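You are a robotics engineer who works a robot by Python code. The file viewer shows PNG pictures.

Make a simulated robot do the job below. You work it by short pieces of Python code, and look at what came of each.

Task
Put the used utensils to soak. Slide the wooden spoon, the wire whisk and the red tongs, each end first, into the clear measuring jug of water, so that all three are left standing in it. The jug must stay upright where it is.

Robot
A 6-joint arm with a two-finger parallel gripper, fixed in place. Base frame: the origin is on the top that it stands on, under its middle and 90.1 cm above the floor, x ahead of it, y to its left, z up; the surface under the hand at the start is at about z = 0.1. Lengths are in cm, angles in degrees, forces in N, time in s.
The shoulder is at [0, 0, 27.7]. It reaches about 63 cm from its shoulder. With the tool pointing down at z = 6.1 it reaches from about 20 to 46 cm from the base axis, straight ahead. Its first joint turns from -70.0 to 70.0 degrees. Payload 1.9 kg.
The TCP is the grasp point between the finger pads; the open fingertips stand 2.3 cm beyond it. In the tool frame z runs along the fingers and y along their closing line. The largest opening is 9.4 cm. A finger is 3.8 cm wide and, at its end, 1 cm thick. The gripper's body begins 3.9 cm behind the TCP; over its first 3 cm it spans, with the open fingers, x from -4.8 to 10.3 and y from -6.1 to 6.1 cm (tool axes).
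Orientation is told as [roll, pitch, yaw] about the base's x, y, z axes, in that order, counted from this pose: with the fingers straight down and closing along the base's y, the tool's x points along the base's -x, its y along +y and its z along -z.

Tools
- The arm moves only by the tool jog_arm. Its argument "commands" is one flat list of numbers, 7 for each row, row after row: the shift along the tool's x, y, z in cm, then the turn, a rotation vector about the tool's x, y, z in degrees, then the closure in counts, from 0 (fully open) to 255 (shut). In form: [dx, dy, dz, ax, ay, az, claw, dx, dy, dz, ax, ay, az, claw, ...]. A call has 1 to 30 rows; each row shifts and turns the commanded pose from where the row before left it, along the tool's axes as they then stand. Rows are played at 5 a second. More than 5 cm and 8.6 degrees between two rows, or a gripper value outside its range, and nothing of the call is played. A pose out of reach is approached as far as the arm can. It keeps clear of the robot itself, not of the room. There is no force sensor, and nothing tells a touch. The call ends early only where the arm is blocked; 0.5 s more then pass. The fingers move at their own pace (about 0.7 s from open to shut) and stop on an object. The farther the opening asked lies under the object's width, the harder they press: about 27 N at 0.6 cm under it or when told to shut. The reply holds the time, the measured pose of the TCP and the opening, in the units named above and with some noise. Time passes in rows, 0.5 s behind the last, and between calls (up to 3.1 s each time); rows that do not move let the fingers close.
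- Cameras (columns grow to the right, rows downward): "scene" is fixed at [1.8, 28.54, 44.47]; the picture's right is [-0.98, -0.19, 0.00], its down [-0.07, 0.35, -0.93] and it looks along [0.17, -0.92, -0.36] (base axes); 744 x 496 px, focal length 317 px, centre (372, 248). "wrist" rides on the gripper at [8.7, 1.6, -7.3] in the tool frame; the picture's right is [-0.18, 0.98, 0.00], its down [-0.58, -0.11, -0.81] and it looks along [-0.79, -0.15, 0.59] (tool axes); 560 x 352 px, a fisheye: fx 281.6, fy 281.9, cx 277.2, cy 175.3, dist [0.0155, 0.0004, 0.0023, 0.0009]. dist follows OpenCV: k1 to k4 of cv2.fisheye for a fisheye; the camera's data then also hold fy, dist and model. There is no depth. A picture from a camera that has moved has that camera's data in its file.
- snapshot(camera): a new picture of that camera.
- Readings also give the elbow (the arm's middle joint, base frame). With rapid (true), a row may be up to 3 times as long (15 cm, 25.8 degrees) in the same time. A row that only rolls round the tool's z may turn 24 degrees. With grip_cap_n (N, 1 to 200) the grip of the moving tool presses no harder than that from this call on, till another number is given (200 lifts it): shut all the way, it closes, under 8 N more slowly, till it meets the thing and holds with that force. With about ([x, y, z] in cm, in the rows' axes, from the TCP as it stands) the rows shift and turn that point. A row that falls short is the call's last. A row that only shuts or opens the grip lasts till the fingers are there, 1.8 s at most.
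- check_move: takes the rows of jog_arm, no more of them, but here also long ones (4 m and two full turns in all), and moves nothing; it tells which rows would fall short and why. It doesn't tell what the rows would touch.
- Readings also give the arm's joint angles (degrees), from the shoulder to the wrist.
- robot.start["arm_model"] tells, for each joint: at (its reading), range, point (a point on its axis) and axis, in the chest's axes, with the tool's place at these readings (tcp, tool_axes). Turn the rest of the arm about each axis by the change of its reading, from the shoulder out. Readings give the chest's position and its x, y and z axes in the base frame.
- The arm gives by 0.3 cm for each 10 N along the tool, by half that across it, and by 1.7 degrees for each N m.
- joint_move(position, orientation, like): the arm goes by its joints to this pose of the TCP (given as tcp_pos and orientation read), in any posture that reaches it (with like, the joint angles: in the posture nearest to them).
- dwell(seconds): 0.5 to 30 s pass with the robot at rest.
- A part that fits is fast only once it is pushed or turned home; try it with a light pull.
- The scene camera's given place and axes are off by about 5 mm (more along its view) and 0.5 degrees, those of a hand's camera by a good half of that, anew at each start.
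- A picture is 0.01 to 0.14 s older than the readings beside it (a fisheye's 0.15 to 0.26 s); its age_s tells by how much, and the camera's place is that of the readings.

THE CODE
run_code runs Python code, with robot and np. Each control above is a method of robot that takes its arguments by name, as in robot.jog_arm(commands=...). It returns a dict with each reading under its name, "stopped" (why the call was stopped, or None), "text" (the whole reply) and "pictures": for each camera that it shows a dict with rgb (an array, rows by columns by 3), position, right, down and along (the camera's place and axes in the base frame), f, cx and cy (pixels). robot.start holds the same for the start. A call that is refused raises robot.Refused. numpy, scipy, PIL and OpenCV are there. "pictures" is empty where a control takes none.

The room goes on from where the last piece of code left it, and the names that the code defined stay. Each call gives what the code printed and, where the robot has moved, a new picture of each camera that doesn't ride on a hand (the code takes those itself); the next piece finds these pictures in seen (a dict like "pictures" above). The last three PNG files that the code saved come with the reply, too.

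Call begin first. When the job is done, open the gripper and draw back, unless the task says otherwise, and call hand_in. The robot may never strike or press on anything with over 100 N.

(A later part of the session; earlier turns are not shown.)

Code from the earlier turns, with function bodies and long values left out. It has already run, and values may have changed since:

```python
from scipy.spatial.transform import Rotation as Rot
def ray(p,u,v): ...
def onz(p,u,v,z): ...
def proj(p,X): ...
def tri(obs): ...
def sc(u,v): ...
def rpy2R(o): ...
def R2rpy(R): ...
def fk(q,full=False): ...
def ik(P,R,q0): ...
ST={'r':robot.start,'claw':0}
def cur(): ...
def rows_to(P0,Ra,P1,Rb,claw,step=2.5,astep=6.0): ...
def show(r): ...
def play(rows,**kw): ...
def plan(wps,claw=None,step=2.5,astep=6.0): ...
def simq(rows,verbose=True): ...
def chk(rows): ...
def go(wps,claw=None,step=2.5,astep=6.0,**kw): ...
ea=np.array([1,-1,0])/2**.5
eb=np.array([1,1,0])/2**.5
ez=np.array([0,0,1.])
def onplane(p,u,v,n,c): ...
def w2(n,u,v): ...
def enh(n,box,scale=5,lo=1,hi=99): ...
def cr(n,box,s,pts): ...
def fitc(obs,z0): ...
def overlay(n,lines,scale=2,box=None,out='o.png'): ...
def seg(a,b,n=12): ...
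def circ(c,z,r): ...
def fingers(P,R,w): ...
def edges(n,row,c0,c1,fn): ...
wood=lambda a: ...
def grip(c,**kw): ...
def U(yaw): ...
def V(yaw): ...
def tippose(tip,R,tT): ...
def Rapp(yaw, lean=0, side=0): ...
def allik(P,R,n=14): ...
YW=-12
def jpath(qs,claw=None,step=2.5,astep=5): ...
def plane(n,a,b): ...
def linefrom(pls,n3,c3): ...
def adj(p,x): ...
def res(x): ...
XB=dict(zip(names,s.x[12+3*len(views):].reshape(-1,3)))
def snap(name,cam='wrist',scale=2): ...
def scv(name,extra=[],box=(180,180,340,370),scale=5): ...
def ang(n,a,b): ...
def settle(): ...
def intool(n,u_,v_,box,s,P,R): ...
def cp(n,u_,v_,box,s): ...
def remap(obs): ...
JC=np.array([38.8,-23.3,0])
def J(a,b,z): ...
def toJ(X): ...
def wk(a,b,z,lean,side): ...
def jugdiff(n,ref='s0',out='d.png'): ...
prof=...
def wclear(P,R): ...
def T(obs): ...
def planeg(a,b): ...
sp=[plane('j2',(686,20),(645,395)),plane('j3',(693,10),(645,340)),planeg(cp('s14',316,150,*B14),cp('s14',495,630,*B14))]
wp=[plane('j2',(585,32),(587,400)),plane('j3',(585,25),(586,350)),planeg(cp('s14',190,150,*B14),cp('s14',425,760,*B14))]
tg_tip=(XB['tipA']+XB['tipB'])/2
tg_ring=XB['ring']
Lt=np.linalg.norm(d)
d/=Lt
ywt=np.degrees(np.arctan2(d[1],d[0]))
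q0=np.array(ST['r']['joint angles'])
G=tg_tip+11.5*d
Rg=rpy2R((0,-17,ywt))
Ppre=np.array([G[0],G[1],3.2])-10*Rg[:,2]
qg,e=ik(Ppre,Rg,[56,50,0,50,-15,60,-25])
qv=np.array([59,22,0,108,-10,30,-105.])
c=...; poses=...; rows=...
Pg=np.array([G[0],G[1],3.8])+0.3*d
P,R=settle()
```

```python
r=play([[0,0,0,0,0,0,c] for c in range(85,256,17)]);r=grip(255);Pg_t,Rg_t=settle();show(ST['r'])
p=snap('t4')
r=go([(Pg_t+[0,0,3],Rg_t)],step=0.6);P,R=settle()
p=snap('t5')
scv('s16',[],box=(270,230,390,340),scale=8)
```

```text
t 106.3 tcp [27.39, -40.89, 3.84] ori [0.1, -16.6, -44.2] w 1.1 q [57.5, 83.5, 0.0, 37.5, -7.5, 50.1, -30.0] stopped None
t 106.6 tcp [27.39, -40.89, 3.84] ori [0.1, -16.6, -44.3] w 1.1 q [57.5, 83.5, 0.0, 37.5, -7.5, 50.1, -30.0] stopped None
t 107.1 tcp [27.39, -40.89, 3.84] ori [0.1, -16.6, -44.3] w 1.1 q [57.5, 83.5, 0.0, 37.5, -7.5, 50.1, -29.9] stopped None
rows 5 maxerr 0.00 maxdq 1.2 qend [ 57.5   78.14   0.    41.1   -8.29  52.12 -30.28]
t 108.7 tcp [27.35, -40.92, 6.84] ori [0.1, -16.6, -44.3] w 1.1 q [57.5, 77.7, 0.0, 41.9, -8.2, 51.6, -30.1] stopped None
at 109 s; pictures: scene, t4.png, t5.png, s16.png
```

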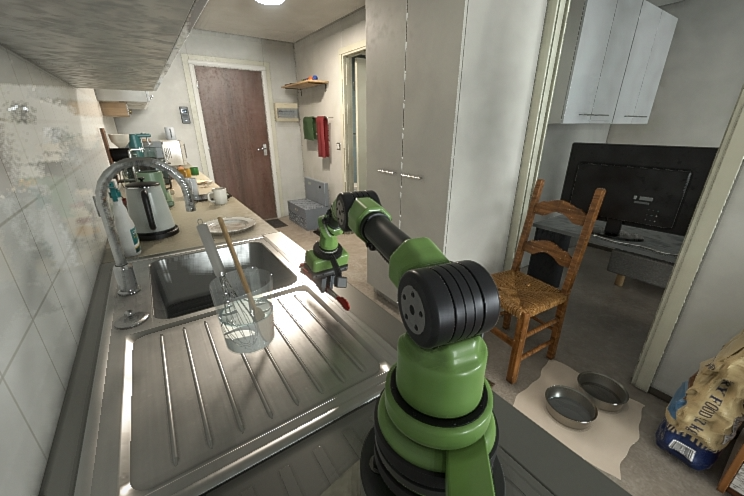

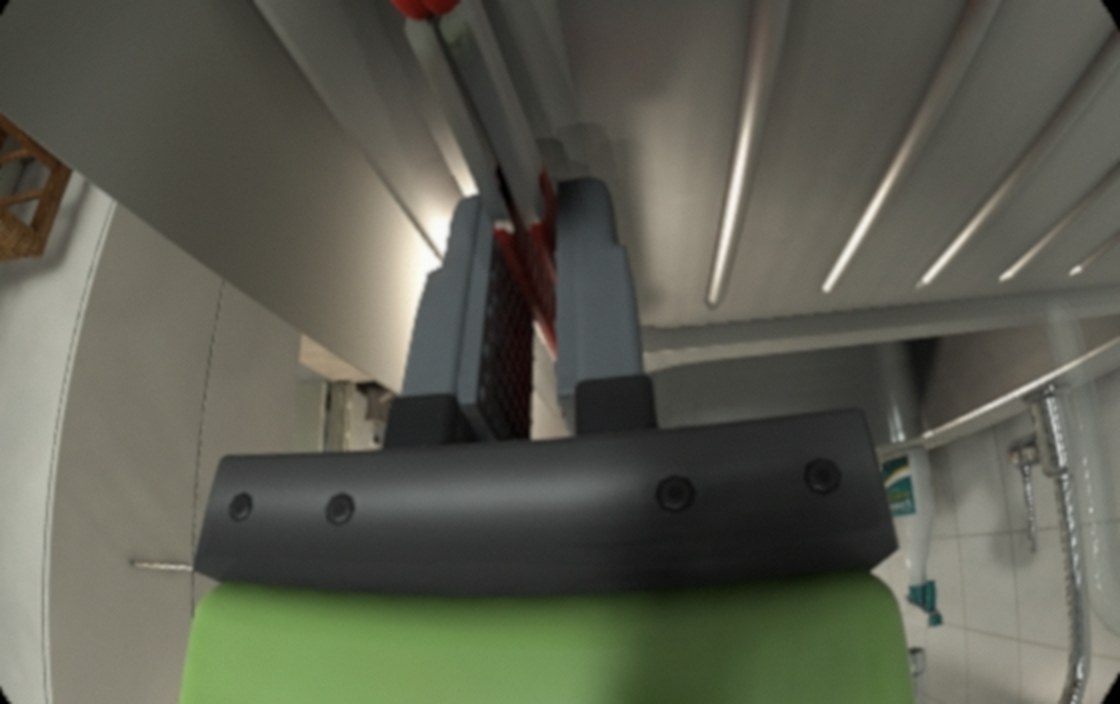

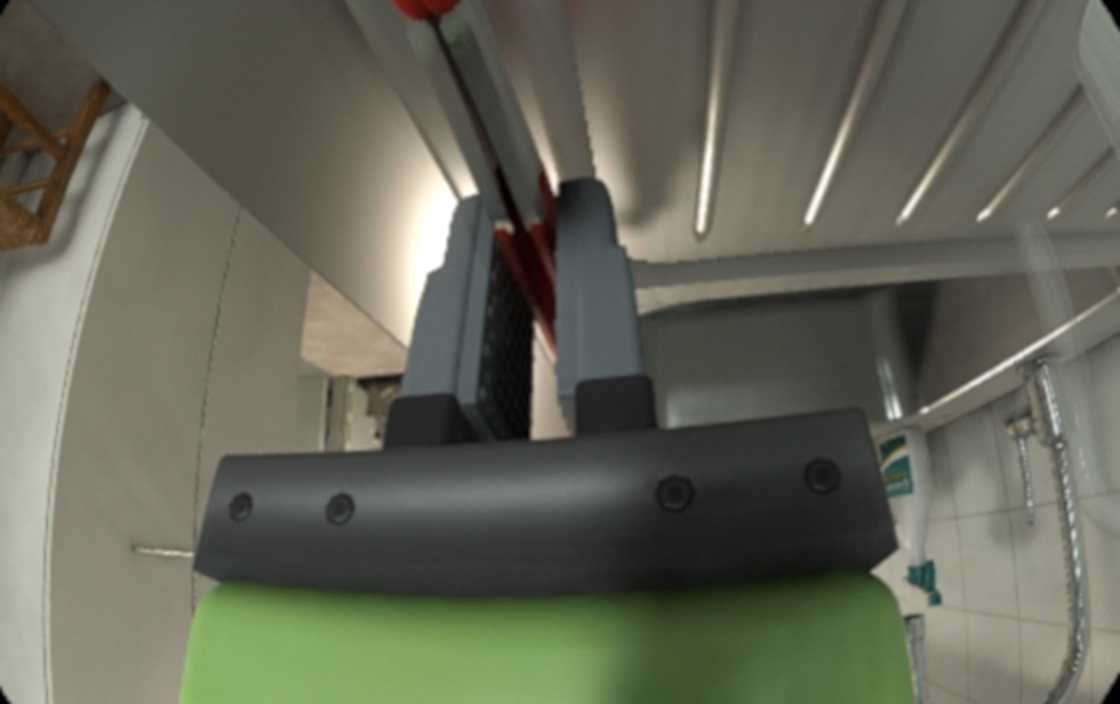

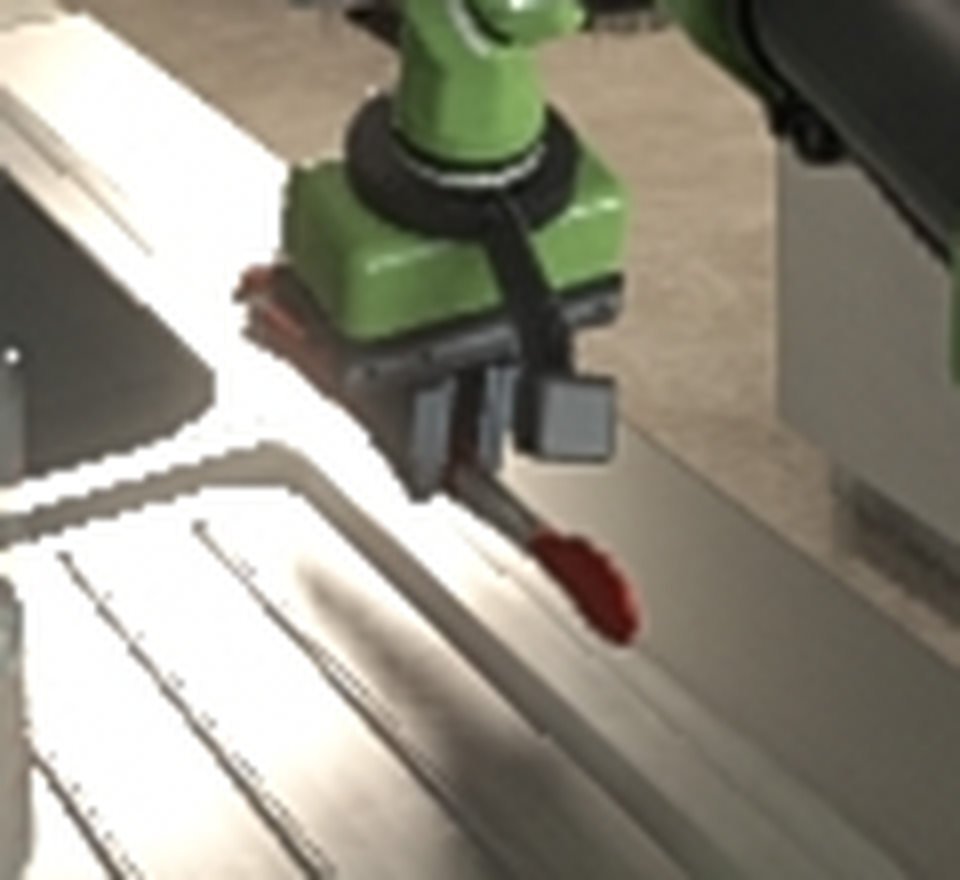

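```python
def AB(a,b,z): return a*ea+b*eb+z*ez
def Rz(a): return Rot.from_euler('z',a,degrees=True).as_matrix()
t_tipT=Rg_t.T@(np.array([*tg_tip[:2],2.0])-Pg_t);t_hinT=Rg_t.T@(np.array([*tg_ring[:2],2.0])-Pg_t);print(t_tipT,t_hinT)
wps=[(AB(45,-9.5,10),Rg_t),(AB(33,-6,10),Rz(-40)@Rg_t),(AB(27.5,3.5,8),Rz(-90.7)@Rg_t),(AB(27.5,3.5,3.8),Rz(-90.7)@Rg_t)]
rows=plan(wps,step=2,astep=5);o=simq(rows)
for x in o[::3]: 
    T_=x[3]+x[4]@t_tipT;H_=x[3]+x[4]@t_hinT;print(x[0],'tip',T_,'%.1f'%np.linalg.norm((T_-JC)[:2]),'hinge',H_,'%.1f'%np.linalg.norm((H_-JC)[:2]))
chk(rows)
```

```text
[12.04  0.15 -1.67] [-12.9    0.08   5.77]
rows 26 maxerr 0.00 maxdq 17.2 qend [ 28.22  57.69   0.   113.2  -55.99  24.32 149.18]
[ 57.83  72.51   0.    51.21  -6.16  46.88 -29.86] tip [ 18.1  -31.62   6.06] 22.3 hinge [ 36.69 -49.84   6.06] 26.6
[ 57.8   60.46   0.    73.41  -3.48  34.6  -22.2 ] tip [ 16.62 -28.19   8.16] 22.7 hinge [ 33.74 -47.8    8.16] 25.0
[ 55.62  53.2    0.    91.75 -10.92  21.53   5.97] tip [ 16.93 -22.98   8.16] 21.9 hinge [ 29.07 -46.01   8.16] 24.7
[ 52.93  47.99   0.   106.   -34.13  14.13  48.1 ] tip [ 17.54 -18.35   8.16] 21.8 hinge [ 24.04 -43.55   8.16] 25.1
[ 48.64  45.3    0.   115.16 -61.78  14.41  92.99] tip [ 19.26 -14.59   7.98] 21.4 hinge [ 19.7  -40.62   7.98] 25.8
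[ 42.03  45.81   0.   117.07 -64.28  19.39 113.05] tip [ 22.91 -12.03   7.43] 19.5 hinge [ 17.12 -37.41   7.43] 25.9
[ 35.72  46.84   0.   117.33 -58.62  24.06 125.  ] tip [ 26.39 -10.14   6.89] 18.1 hinge [ 14.7  -33.4    6.89] 26.1
[ 29.98  48.2    0.   116.39 -50.09  28.26 133.9 ] tip [29.56 -8.87  6.34] 17.1 hinge [ 12.65 -28.66   6.34] 26.7
[ 28.22  54.67   0.   114.32 -52.79  25.8  144.94] tip [30.52 -8.57  3.36] 16.9 hinge [ 12.07 -26.94   3.36] 27.0
every row is in reach
at 109 s; pictures: scene
```

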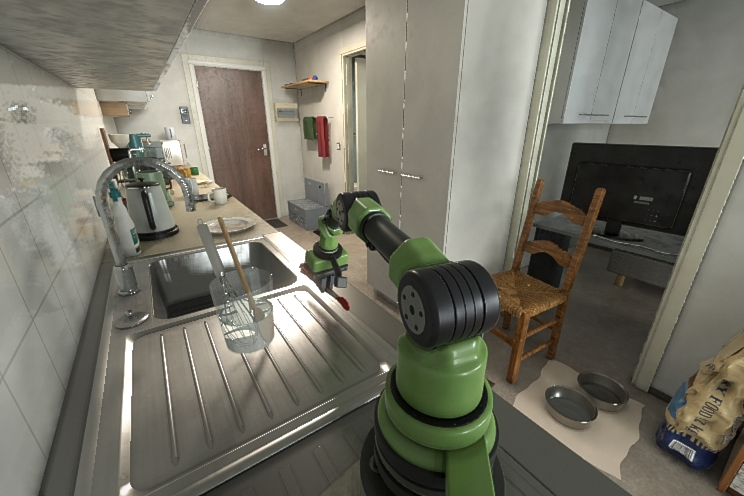

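```python
r=go(wps[:3],step=1.6,astep=4);settle()
Rp=wps[3][1]
r=go([(AB(27.5,3.5,4.3),Rp)],step=0.8);P,R=settle()
p=snap('t6')
scv('s17',[],box=(240,280,420,420),scale=6)
```

```text
rows 27 maxerr 0.00 maxdq 14.2 qend [ 28.22  48.69   0.   115.9  -47.03  29.55 136.58]
t 115.0 tcp [22.06, -16.9, 7.81] ori [0.5, -16.8, -135.1] w 1.1 q [27.6, 49.0, 0.0, 115.7, -47.7, 29.6, 137.9] stopped None
rows 5 maxerr 0.00 maxdq 2.0 qend [ 28.22  56.61   0.   113.62 -54.83  24.82 147.67]
t 117.1 tcp [21.97, -16.83, 4.43] ori [0.0, -16.5, -135.0] w 1.1 q [28.3, 56.4, 0.0, 113.6, -54.2, 24.9, 146.9] stopped None
at 118 s; pictures: scene, t6.png, s17.png
```

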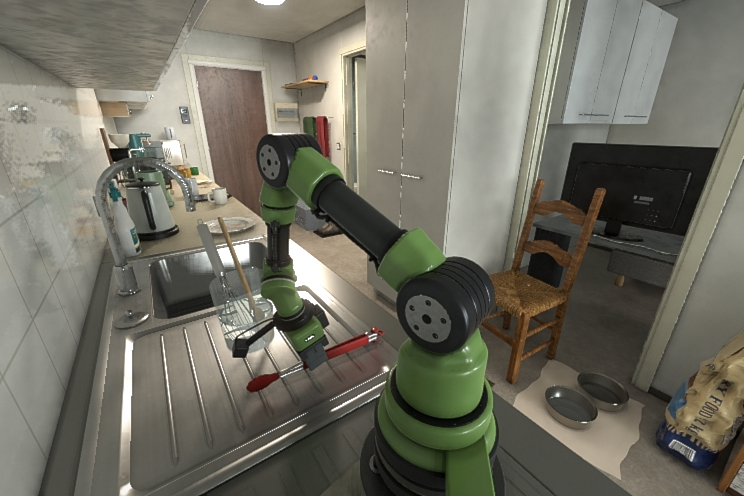

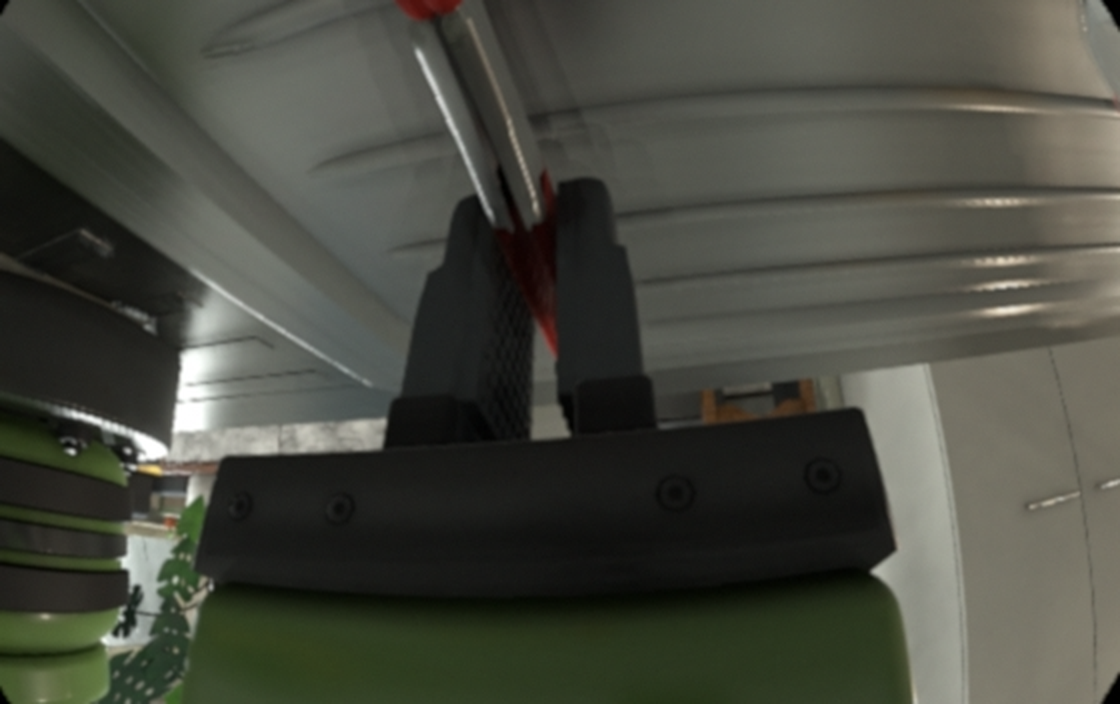

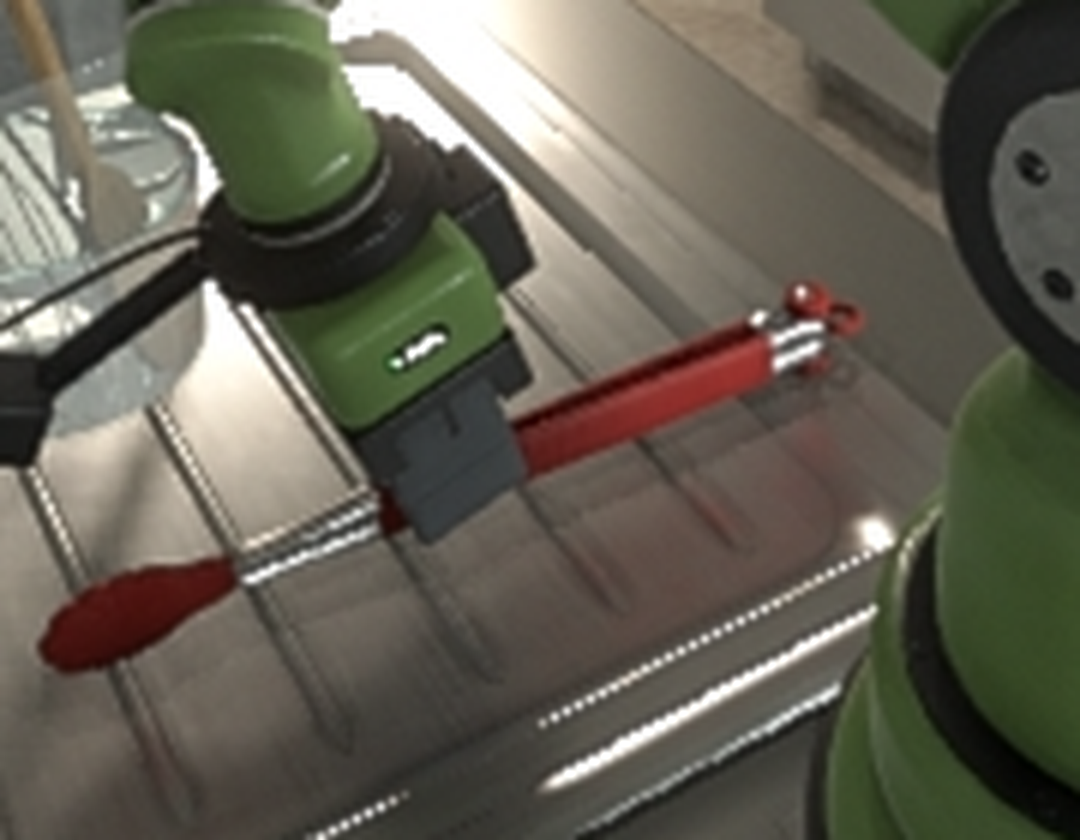

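```python
for n,uv in dict(tip=(42,648),tipLow=(100,668),tipTop=(110,580),base=(238,575),red0=(383,512),red1=(768,350),red1top=(758,325),red1low=(772,382),capTop=(805,290),capLow=(818,368),ring=(848,318)).items():
    t_=intool('s17',*uv,(240,280),6,P,R);X=P+R@t_;print(n,t_,'a %.2f b %.2f z %.2f'%(X@ea,X@eb,X[2]))
r=go([(AB(27.5,3.5,3.65),Rp)],step=0.3);P,R=settle();print(P)
ST['claw']=60
r=play([[0,0,0,0,0,0,c] for c in list(range(228,60,-9))+[60]]);P,R=settle()
p=snap('t7')
r=go([(P+[0,0,8],R)],step=1.2);settle()
p=snap('t8')
scv('s18',[],box=(240,280,420,420),scale=6)
```

```text
tip [11.71 -0.   -1.71] a 27.44 b 15.34 z 2.73
tipLow [10.78  0.    0.17] a 27.44 b 13.92 z 1.19
tipTop [ 9.34  0.   -2.44] a 27.44 b 13.28 z 4.11
base [6.39 0.   0.18] a 27.44 b 9.71 z 2.44
red0 [1.93 0.   1.39] a 27.44 b 5.09 z 2.54
red1 [-11.89   0.     5.4 ] a 27.44 b -9.30 z 2.62
red1top [-11.84   0.     4.11] a 27.44 b -8.88 z 3.84
red1low [-11.65   0.     6.83] a 27.44 b -9.47 z 1.18
capTop [-13.92   0.     4.02] a 27.44 b -10.86 z 4.52
capLow [-13.49   0.     7.63] a 27.44 b -11.46 z 0.93
ring [-15.2    0.     6.43] a 27.44 b -12.76 z 2.57
rows 3 maxerr 0.00 maxdq 1.0 qend [ 28.22  58.02   0.   113.07 -56.34  24.17 149.63]
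t 118.6 tcp [21.9, -17.12, 3.6] ori [0.1, -16.6, -135.1] w 1.1 q [28.5, 57.9, 0.0, 112.9, -56.0, 24.5, 149.0] stopped None
[ 21.9  -17.11   3.6 ]
t 125.0 tcp [21.93, -17.01, 3.51] ori [0.0, -16.6, -135.1] w 6.96 q [28.5, 58.1, 0.0, 112.9, -56.3, 24.4, 149.3] stopped None
rows 7 maxerr 0.00 maxdq 3.4 qend [ 28.3   41.52   0.   116.46 -41.33  35.91 126.58]
t 127.4 tcp [21.65, -17.12, 11.68] ori [0.1, -16.5, -135.1] w 7.16 q [28.7, 41.0, 0.0, 117.0, -41.7, 35.7, 126.6] stopped None
at 128 s; pictures: scene, t7.png, t8.png, s18.png
```

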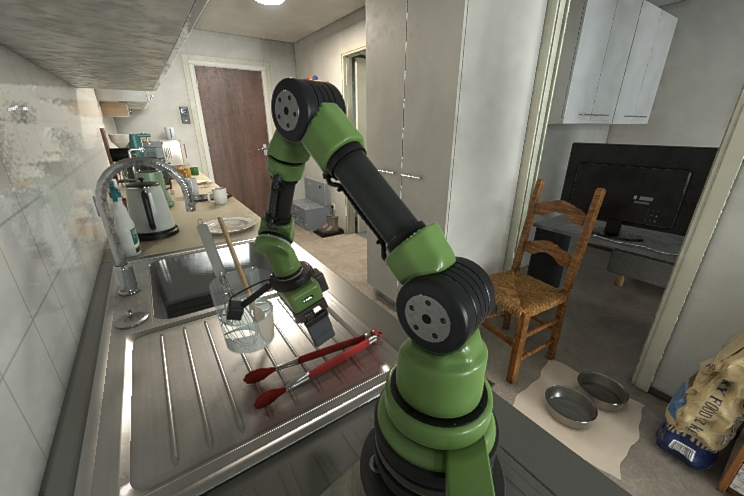

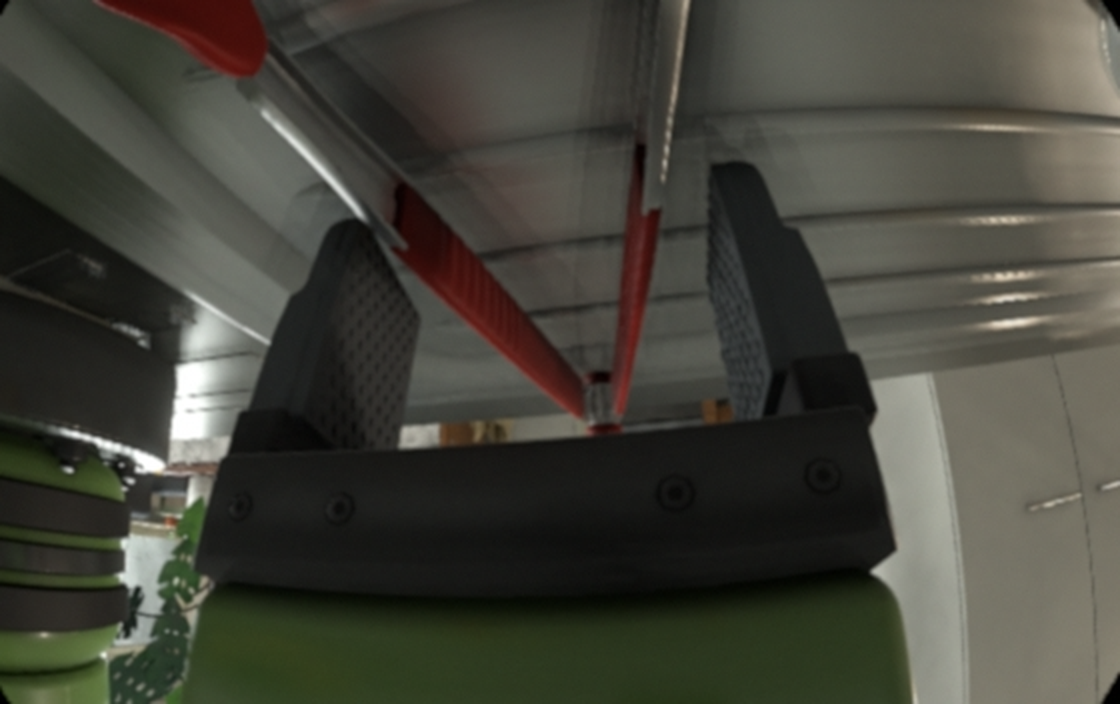

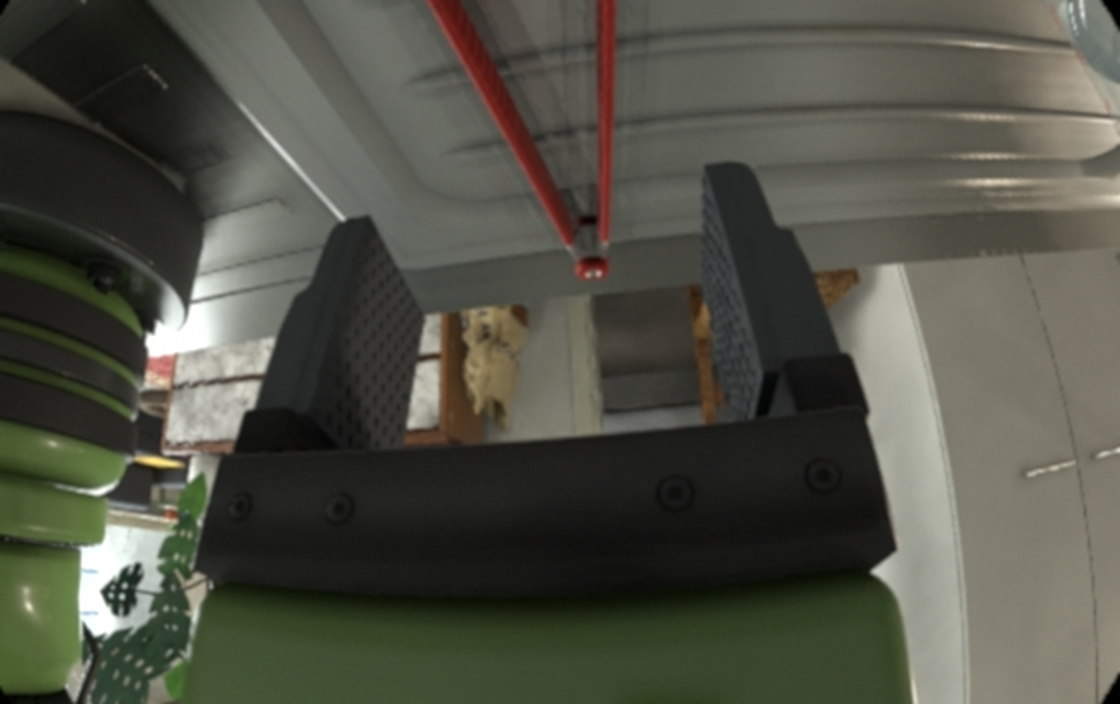

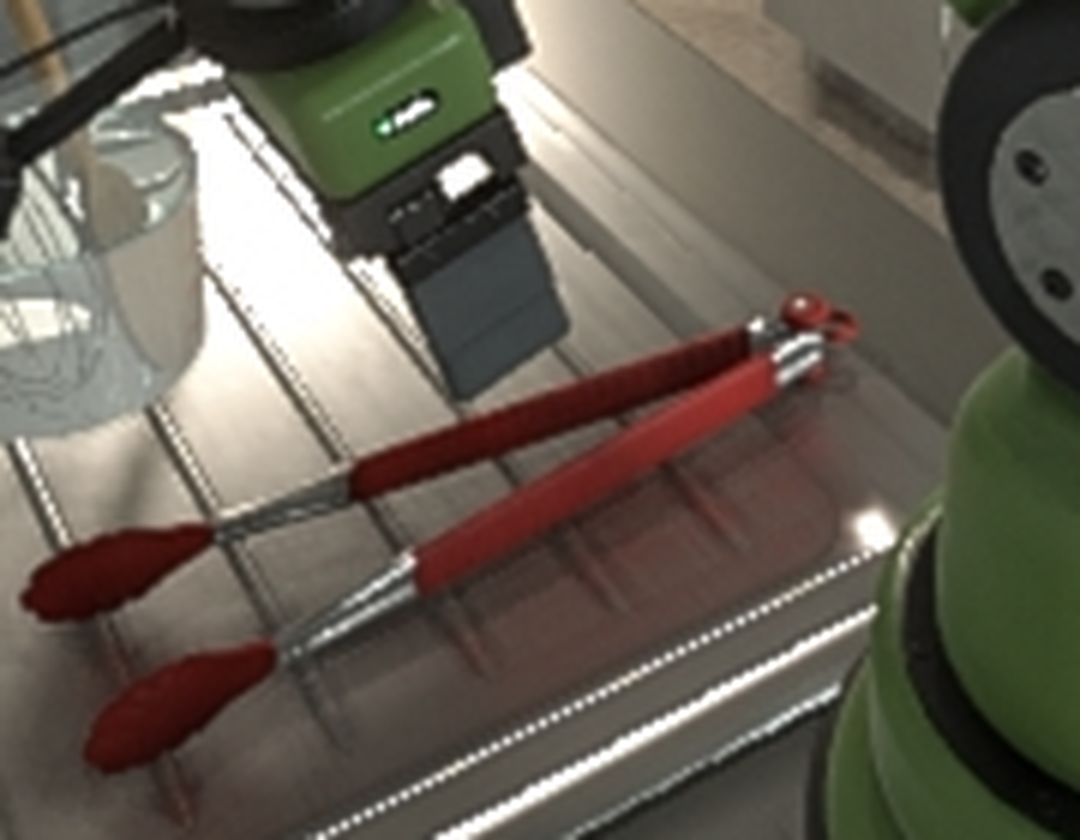

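```python
P,R=cur()
wps=[(AB(30,-3,19),rpy2R((0,0,-125))),(AB(31,-6,19),rpy2R((0,0,-45))),(AB(27.5,-5.3,17),rpy2R((0,0,45))),(AB(27.5,-5.3,10),rpy2R((0,0,45)))]
rows=plan(wps,step=2,astep=7);o=simq(rows)
for x in o[::4]: print(x[0],x[3],'cam',x[3]+x[4]@np.array([10,1.6,-7.3]))
chk(rows)
r=go(wps,claw=125,step=2,astep=7);P,R=settle()
p=snap('t9')
```

```text
rows 34 maxerr 0.00 maxdq 14.0 qend [  55.91   42.42    0.    118.71   -5.52   21.82 -106.4 ]
[ 33.2   37.43   0.   117.3  -35.54  35.29 114.36] [ 21.14 -18.35  13.15] cam [ 30.11 -11.12  17.95]
[ 50.7   29.18   0.   108.38 -12.96  49.41  61.35] [ 19.09 -23.33  19.  ] cam [ 26.14 -16.06  26.3 ]
[ 52.51  29.94   0.   106.9  -13.21  50.26  32.63] [ 18.62 -24.28  19.  ] cam [ 21.65 -14.61  26.3 ]
[ 54.27  30.75   0.   105.3  -13.48  51.2    3.93] [ 18.15 -25.22  19.  ] cam [ 16.52 -15.22  26.3 ]
[ 55.97  31.63   0.   103.57 -13.78  52.21 -24.73] [ 17.68 -26.16  19.  ] cam [ 11.74 -17.96  26.3 ]
[ 55.96  30.65   0.   107.77 -12.67  48.39 -51.31] [ 17.07 -25.25  18.38] cam [  8.   -20.75  25.68]
[ 55.94  29.81   0.   111.83 -11.59  44.58 -77.9 ] [ 16.46 -24.34  17.77] cam [  6.33 -24.56  25.07]
[  55.92   29.11    0.    115.77  -10.54   40.77 -104.51] [ 15.85 -23.42  17.15] cam [  6.99 -28.33  24.45]
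[  55.91   38.83    0.    118.74   -6.59   25.95 -107.47] [ 15.7  -23.19  11.75] cam [  7.5  -29.13  19.05]
every row is in reach
rows 34 maxerr 0.00 maxdq 14.0 qend [  55.91   42.42    0.    118.71   -5.52   21.82 -106.4 ]
t 135.8 tcp [15.89, -23.04, 10.09] ori [0.0, 0.1, 44.9] w 4.75 q [55.6, 42.4, 0.0, 118.8, -5.5, 21.8, -106.0] stopped None
at 136 s; pictures: scene, t9.png
```

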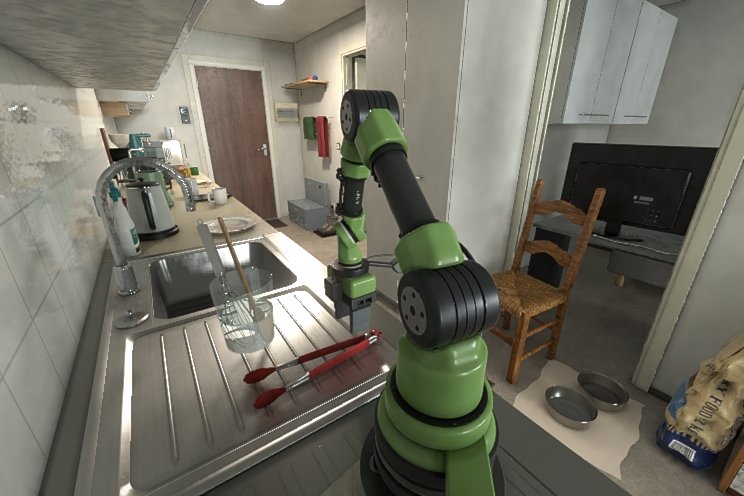

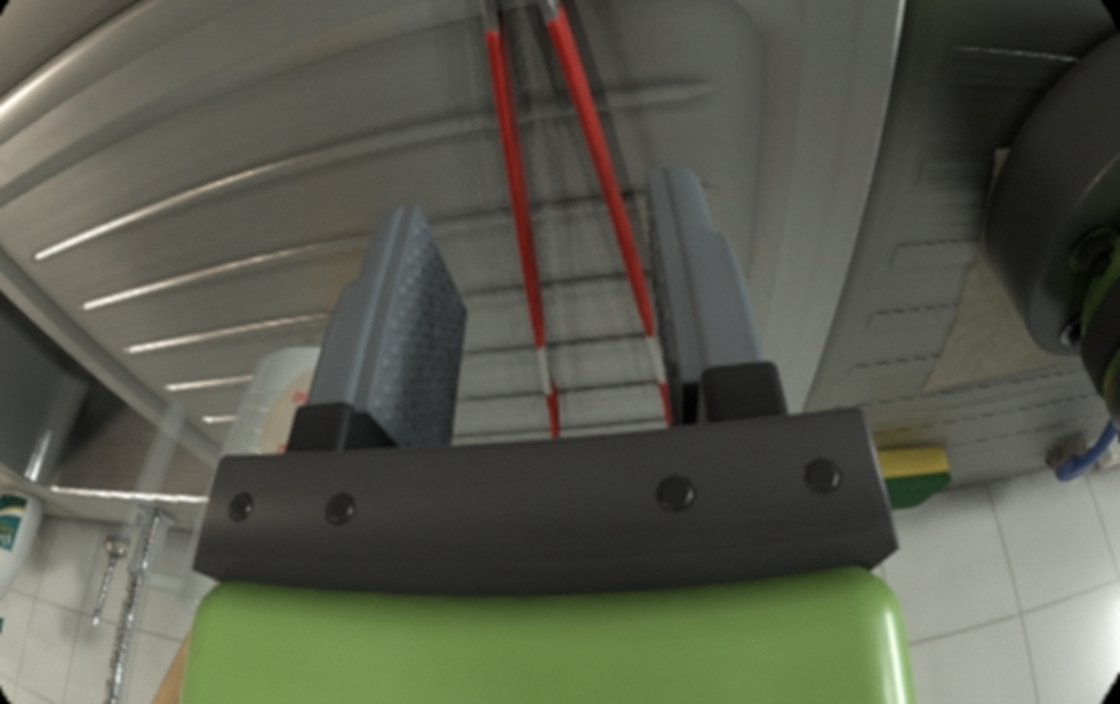

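```python
mids=[]
for a,b in [((493,35),(556,22)),((518,190),(611,190)),((538,345),(648,336))]:
    A_=R.T@(onz(*w2('t9',*a),2.3)-P);B_=R.T@(onz(*w2('t9',*b),2.3)-P);print(A_,B_,(A_+B_)/2);mids.append((A_+B_)/2)
mids=np.array(mids);k=np.polyfit(mids[:,0],mids[:,1],1);print(k,np.degrees(k[0]))
Pg=P+R@np.array([0,k[1],0]);Pg[2]=3.0
Rg=rpy2R((0,0,R2rpy(R)[2]))@Rz(np.degrees(np.arctan(k[0])))
r=go([(Pg+[0,0,2.5],Rg)],step=1.2);settle()
r=go([(Pg,Rg)],step=0.6);P,R=settle();print(P,Pg)
p=snap('t10')
r=play([[0,0,0,0,0,0,c] for c in range(140,256,15)]);r=grip(255);Pg_t,Rg_t=settle();show(ST['r'])
r=go([(Pg_t+[0,0,3],Rg_t)],step=0.6);P,R=settle()
p=snap('t11')
scv('s19',[],box=(240,280,420,420),scale=6)
```

```text
[ 3.23 -1.1   7.78] [3.27 0.68 7.78] [ 3.25 -0.21  7.78]
[-2.35 -1.65  7.77] [-2.9   1.43  7.76] [-2.62 -0.11  7.77]
[-10.96  -2.75   7.75] [-11.16   2.19   7.75] [-11.06  -0.28   7.75]
[ 0.01 -0.18] 0.33619046673897335
rows 4 maxerr 0.00 maxdq 2.5 qend [  55.33   52.15    0.    116.58   -3.29   13.01 -103.14]
t 137.6 tcp [16.05, -23.29, 5.41] ori [0.1, 0.1, 44.9] w 4.75 q [55.5, 52.4, 0.0, 116.1, -3.4, 13.4, -103.7] stopped None
rows 5 maxerr 0.00 maxdq 1.1 qend [  55.33   57.62    0.    114.7    -2.25    8.87 -102.08]
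t 139.6 tcp [15.96, -23.21, 3.04] ori [0.0, 0.0, 44.4] w 4.75 q [55.3, 57.5, 0.0, 114.9, -2.2, 8.8, -101.9] stopped None
[ 15.96 -23.22   3.04] [ 16.02 -23.16   3.  ]
t 142.4 tcp [15.96, -23.21, 3.04] ori [0.0, 0.1, 44.5] w 1.42 q [55.3, 57.5, 0.0, 114.9, -2.2, 8.8, -102.0] stopped None
t 142.8 tcp [15.96, -23.21, 3.04] ori [0.0, 0.1, 44.5] w 1.42 q [55.3, 57.5, 0.0, 114.9, -2.2, 8.8, -102.0] stopped None
t 143.3 tcp [15.96, -23.21, 3.04] ori [0.0, 0.1, 44.5] w 1.42 q [55.3, 57.5, 0.0, 114.9, -2.2, 8.8, -102.0] stopped None
rows 5 maxerr 0.00 maxdq 1.3 qend [  55.43   50.98    0.    116.89   -4.     13.99 -102.96]
t 144.9 tcp [15.93, -23.23, 6.14] ori [-0.1, 0.3, 44.5] w 1.42 q [55.3, 50.8, 0.0, 117.1, -4.2, 13.9, -102.6] stopped None
at 145 s; pictures: scene, t10.png, t11.png, s19.png
```

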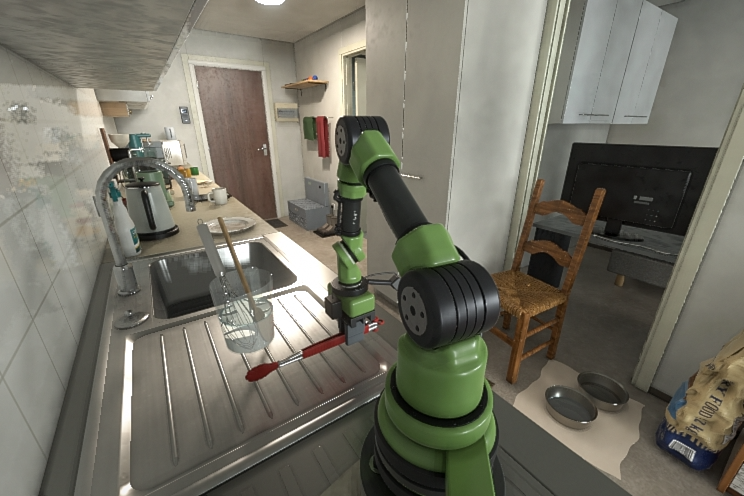

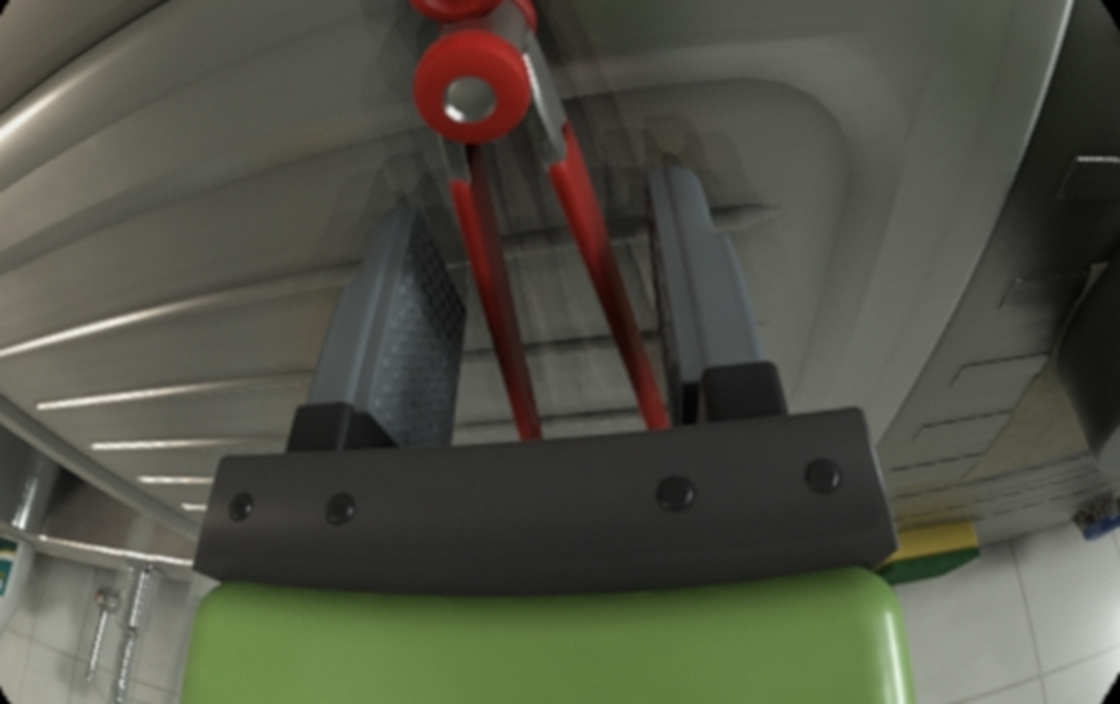

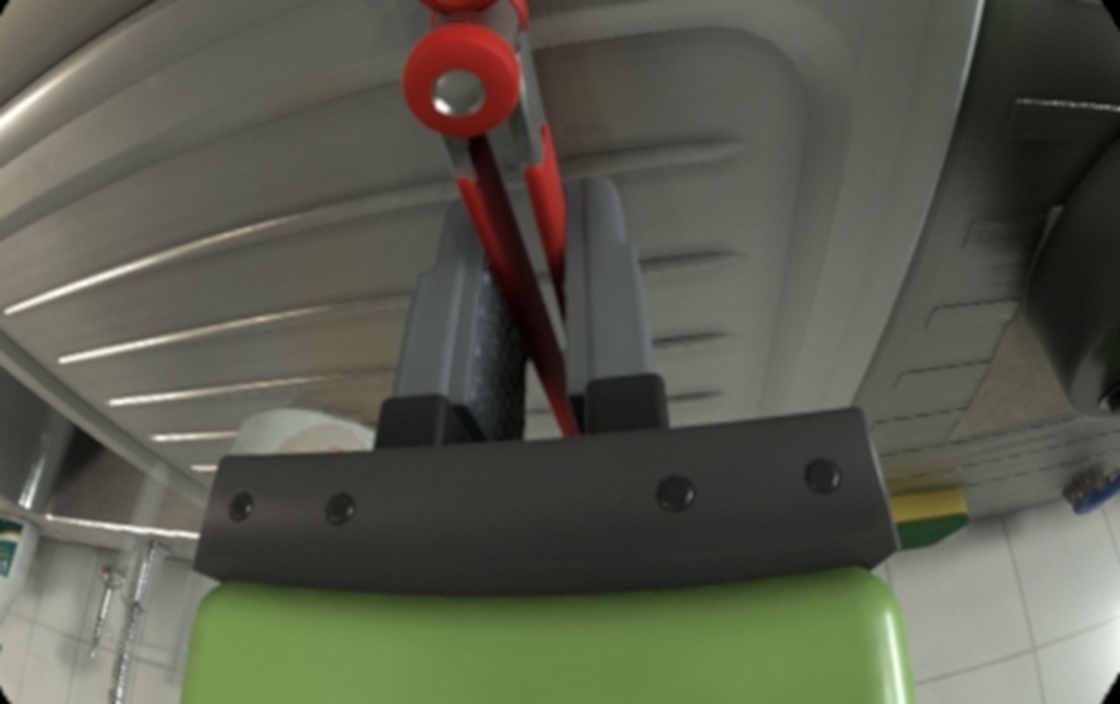

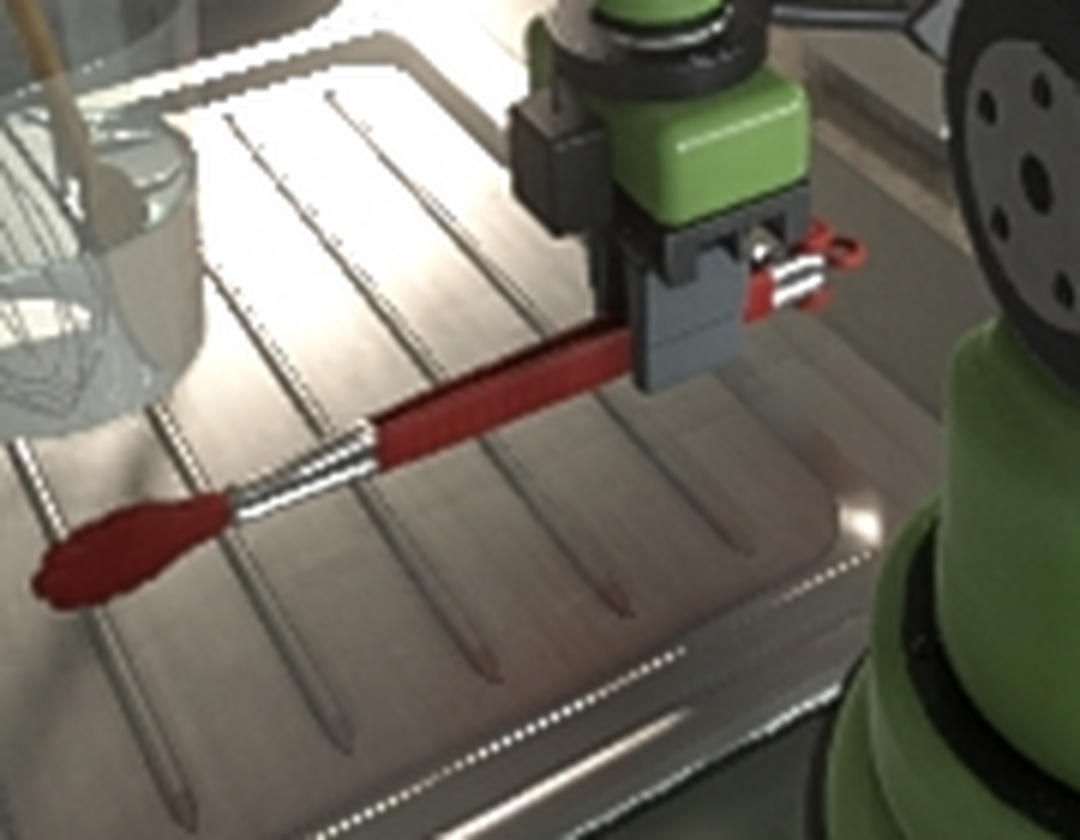

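```python
for n,uv in dict(tip=(33,585),tipLow=(100,604),tipTop=(110,512),base=(232,508),red0=(378,445),capLow=(820,303),ring=(848,252)).items():
    print(n,intool('s19',*uv,(240,280),6,P,R))
t_tipT=np.array([-20.7,0,1.15])
sA=linefrom(sp,ez,1);sB=linefrom(sp,ez,25);sd=(sB-sA)/np.linalg.norm(sB-sA)
sEnd=linefrom(sp,ez,25.6);sTip=sEnd-28.6*sd;print(toJ(sTip))
wA=linefrom(wp,ez,1);wB=linefrom(wp,ez,25);wd=(wB-wA)/np.linalg.norm(wB-wA);wTip=linefrom(wp,ez,0.7)
e1=np.cross(sd,ez);e1/=np.linalg.norm(e1);e2=np.cross(sd,e1)
def bowl(psi,n=40,k=1):
    w_=e1*np.cos(np.radians(psi))+e2*np.sin(np.radians(psi));t=np.linspace(0,2*np.pi,n)
    return sTip+sd*(3.9+3.9*k*np.cos(t))[:,None]+w_*(2.65*k*np.sin(t))[:,None]
overlay('j3',[(bowl(-60),'red'),(bowl(-40),'yellow'),(bowl(40),'cyan'),(bowl(60),'blue'),(seg(sTip,sEnd),'white')],12,(280,150,360,230),'a.png')
overlay('s14',[(bowl(-60),'red'),(bowl(-40),'yellow'),(bowl(40),'cyan'),(bowl(60),'blue'),(seg(sTip,sEnd),'white')],12,(215,280,290,360),'b.png')
```

```text
tip [-20.4    0.     1.44]
tipLow [-18.75   0.     3.01]
tipTop [-18.08   0.    -0.01]
base [-14.71   0.     1.49]
red0 [-10.1   0.    1.3]
capLow [6.48 0.   2.66]
ring [7.68 0.   0.95]
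[-3.87 -0.69  0.76]
at 145 s; pictures: a.png, b.png
```

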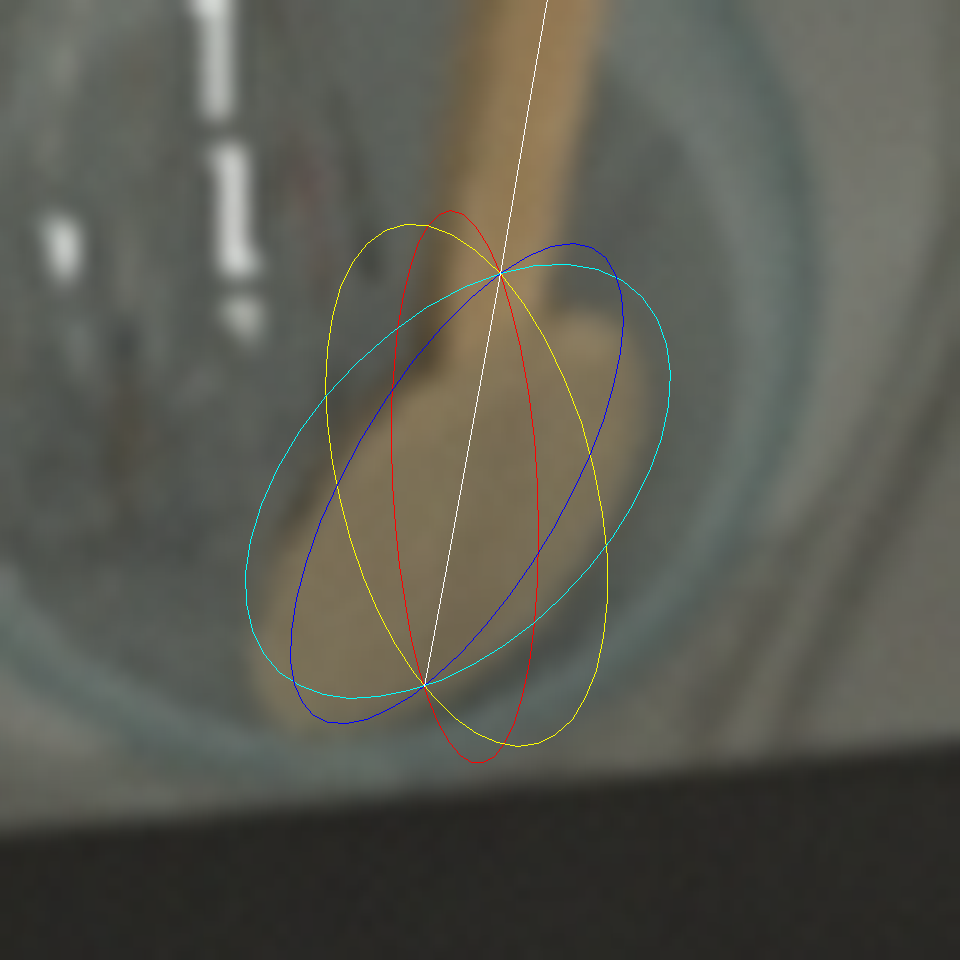

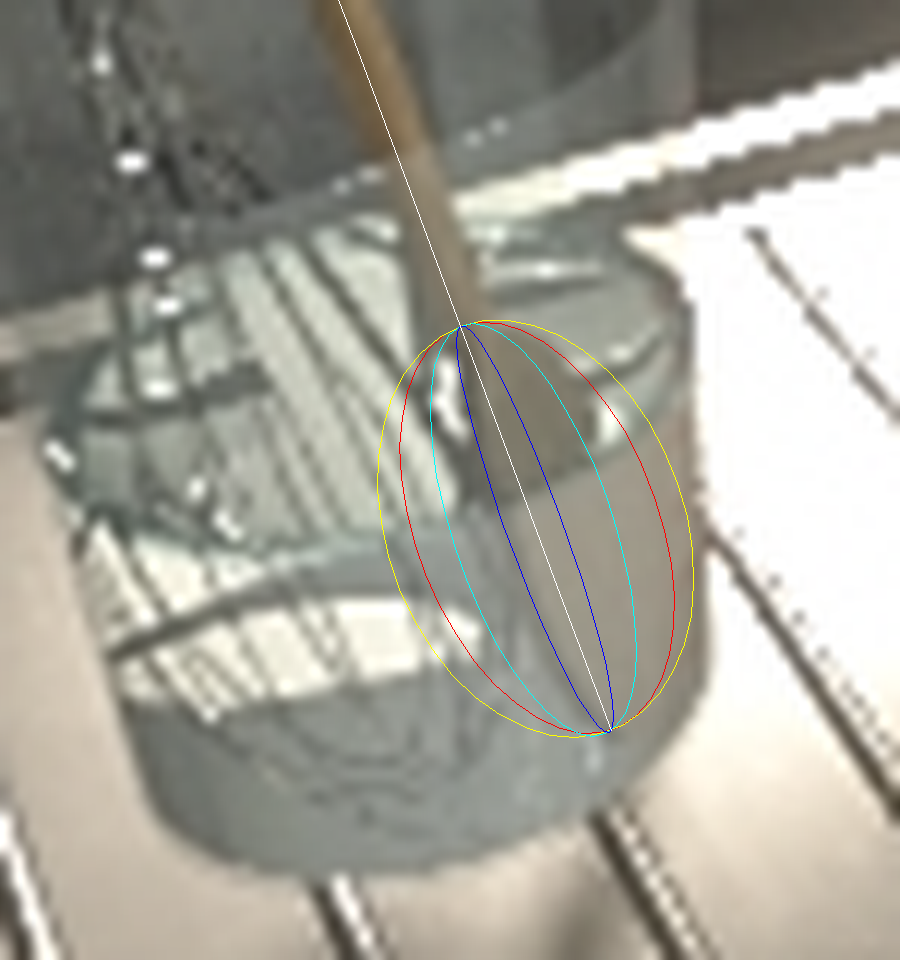

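```python
from scipy.spatial import cKDTree
from scipy.optimize import minimize
t_tipT=np.array([-20.5,0,1.4])
w_=e1*np.cos(np.radians(48))+e2*np.sin(np.radians(48));n_=np.cross(sd,w_)
pts=[bowl(48,60,k)+n_*o for k in(0.2,0.4,0.6,0.8,1) for o in(-.3,.3)]
ss=np.arange(7.5,28.7,.2)
pts+=[sTip+ss[:,None]*sd+w_*a+n_*b for a,b in[(.7,.3),(.7,-.3),(-.7,.3),(-.7,-.3),(.35,.45),(.35,-.45),(-.35,.45),(-.35,-.45)]]
SPN=np.concatenate(pts)
f1=np.cross(wd,ez);f1/=np.linalg.norm(f1);f2=np.cross(wd,f1);ss=np.arange(0,29,.25);rr=np.interp(ss,*prof.T);t=np.linspace(0,2*np.pi,40)
WHK=(wTip+ss[:,None,None]*wd+rr[:,None,None]*(np.cos(t)[None,:,None]*f1+np.sin(t)[None,:,None]*f2)).reshape(-1,3)
OBST=np.concatenate([SPN,WHK])
# tongs: s from tip, half width (tool z), half thickness (tool y)
tp=np.array([(0,.3,.35),(.6,1.0,.4),(2,1.55,.45),(3.5,1.35,.5),(5.7,.6,.45),(10,1.0,.55),(20,1.0,.8),(27,1.6,.9)])
def clear(P,R,detail=False):
    L=(OBST-P)@R-t_tipT;s_=L[:,0];hw=np.interp(s_,tp[:,0],tp[:,1]);ht=np.interp(s_,tp[:,0],tp[:,2])
    q_=np.stack([np.maximum(-s_,s_-28.5),np.abs(L[:,1])-ht,np.abs(L[:,2]+0.012*s_)-hw],1)
    dob=(np.linalg.norm(np.maximum(q_,0),axis=1)+np.minimum(q_.max(1),0)).min()
    ss=np.arange(0,17,.4);hw=np.interp(ss,tp[:,0],tp[:,1]);ht=np.interp(ss,tp[:,0],tp[:,2])
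    X=np.concatenate([np.stack([ss,a*ht,b*hw-0.012*ss],1) for a in(-1,1) for b in(-1,1)])+t_tipT;X=X@R.T+P;X=X[X[:,2]<14.9]
    dw=(4.85+(X[:,2]-1)*.95/13.7-np.linalg.norm((X-JC)[:,:2],axis=1)).min() if len(X) else 9
    L=(OBST-P)@R
    def box(lo,hi):
        q_=np.maximum(np.array(lo)-L,L-np.array(hi));return (np.linalg.norm(np.maximum(q_,0),axis=1)+np.minimum(q_.max(1),0)).min()
    dg=min(box((-1.9,-3,-4),(1.9,3,2.3)),box((-4.8,-6.1,-12),(10.3,6.1,-3.9)))
    return dob,dw,dg
def tg(a,b,z,lean,side,dy=0): return tippose(J(a,b,z),Rapp(YW+dy,lean,side),t_tipT)
for dy in(-10,0,10):
    print('dy',dy)
    for z in(10,8,6,4,2.5,1.4):
        best=None
        for x0 in[(0,-4,0,-3),(1.5,-3,-5,-7),(-1,-4,5,0)]:
            def f(x):
                c=clear(*tg(x[0],x[1],z,x[2],x[3],dy));return -min(c[0],c[1],c[2]-1)+0.002*(abs(x[2])+abs(x[3]))+max(0,-9-x[2])
            s=minimize(f,x0,method='Nelder-Mead',options=dict(maxfev=200,initial_simplex=np.array(x0)+np.r_[np.zeros((1,4)),np.diag([.7,.4,4,3])]))
            if best is None or s.fun<best.fun: best=s
        print('  ',z,best.x,np.array(clear(*tg(best.x[0],best.x[1],z,best.x[2],best.x[3],dy))))
```

```text
dy -10
   10 [-1.97 -1.12 -2.03 12.78] [ 1.92  1.92 10.77]
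   8 [-2.48 -1.98  7.77 -6.61] [0.9  0.9  7.45]
   6 [-1.91 -3.41  0.    3.42] [0.4  0.4  7.89]
   4 [-0.89 -4.49  3.48  7.26] [0.12 0.12 4.73]
   2.5 [ 1.97 -2.81 -3.94 -9.89] [0.09 0.09 4.35]
   1.4 [ 1.64 -2.92 -1.69 -7.78] [0.13 0.13 3.43]
dy 0
   10 [-2.31 -0.77 10.03 -1.1 ] [1.9  1.9  7.29]
   8 [-3.08 -0.65 15.31 -6.74] [1.2  1.2  5.15]
   6 [ 0.31 -4.3  -6.65  1.37] [0.38 0.38 8.02]
   4 [ 0.01 -4.5   0.01  4.27] [0.15 0.15 5.45]
   2.5 [ 2.21 -2.76 -9.   -9.86] [0.16 0.16 5.37]
   1.4 [ 1.6  -3.13 -2.96 -6.88] [0.14 0.14 3.7 ]
dy 10
   10 [ -2.29  -0.13   6.45 -19.84] [1.88 1.88 6.77]
   8 [-3.08 -1.81 19.03 16.22] [1.09 1.09 5.4 ]
   6 [ 0.62 -4.05 -0.03 -4.9 ] [0.33 0.33 5.64]
   4 [ 0.84 -4.25 -1.5   1.34] [0.22 0.22 5.1 ]
   2.5 [ 0.75 -4.11  0.   -2.64] [0.12 0.12 4.02]
   1.4 [ 0.91 -3.83  0.64 -4.02] [0.16 0.16 3.16]
at 145 s; pictures: none, as the robot has not moved
```

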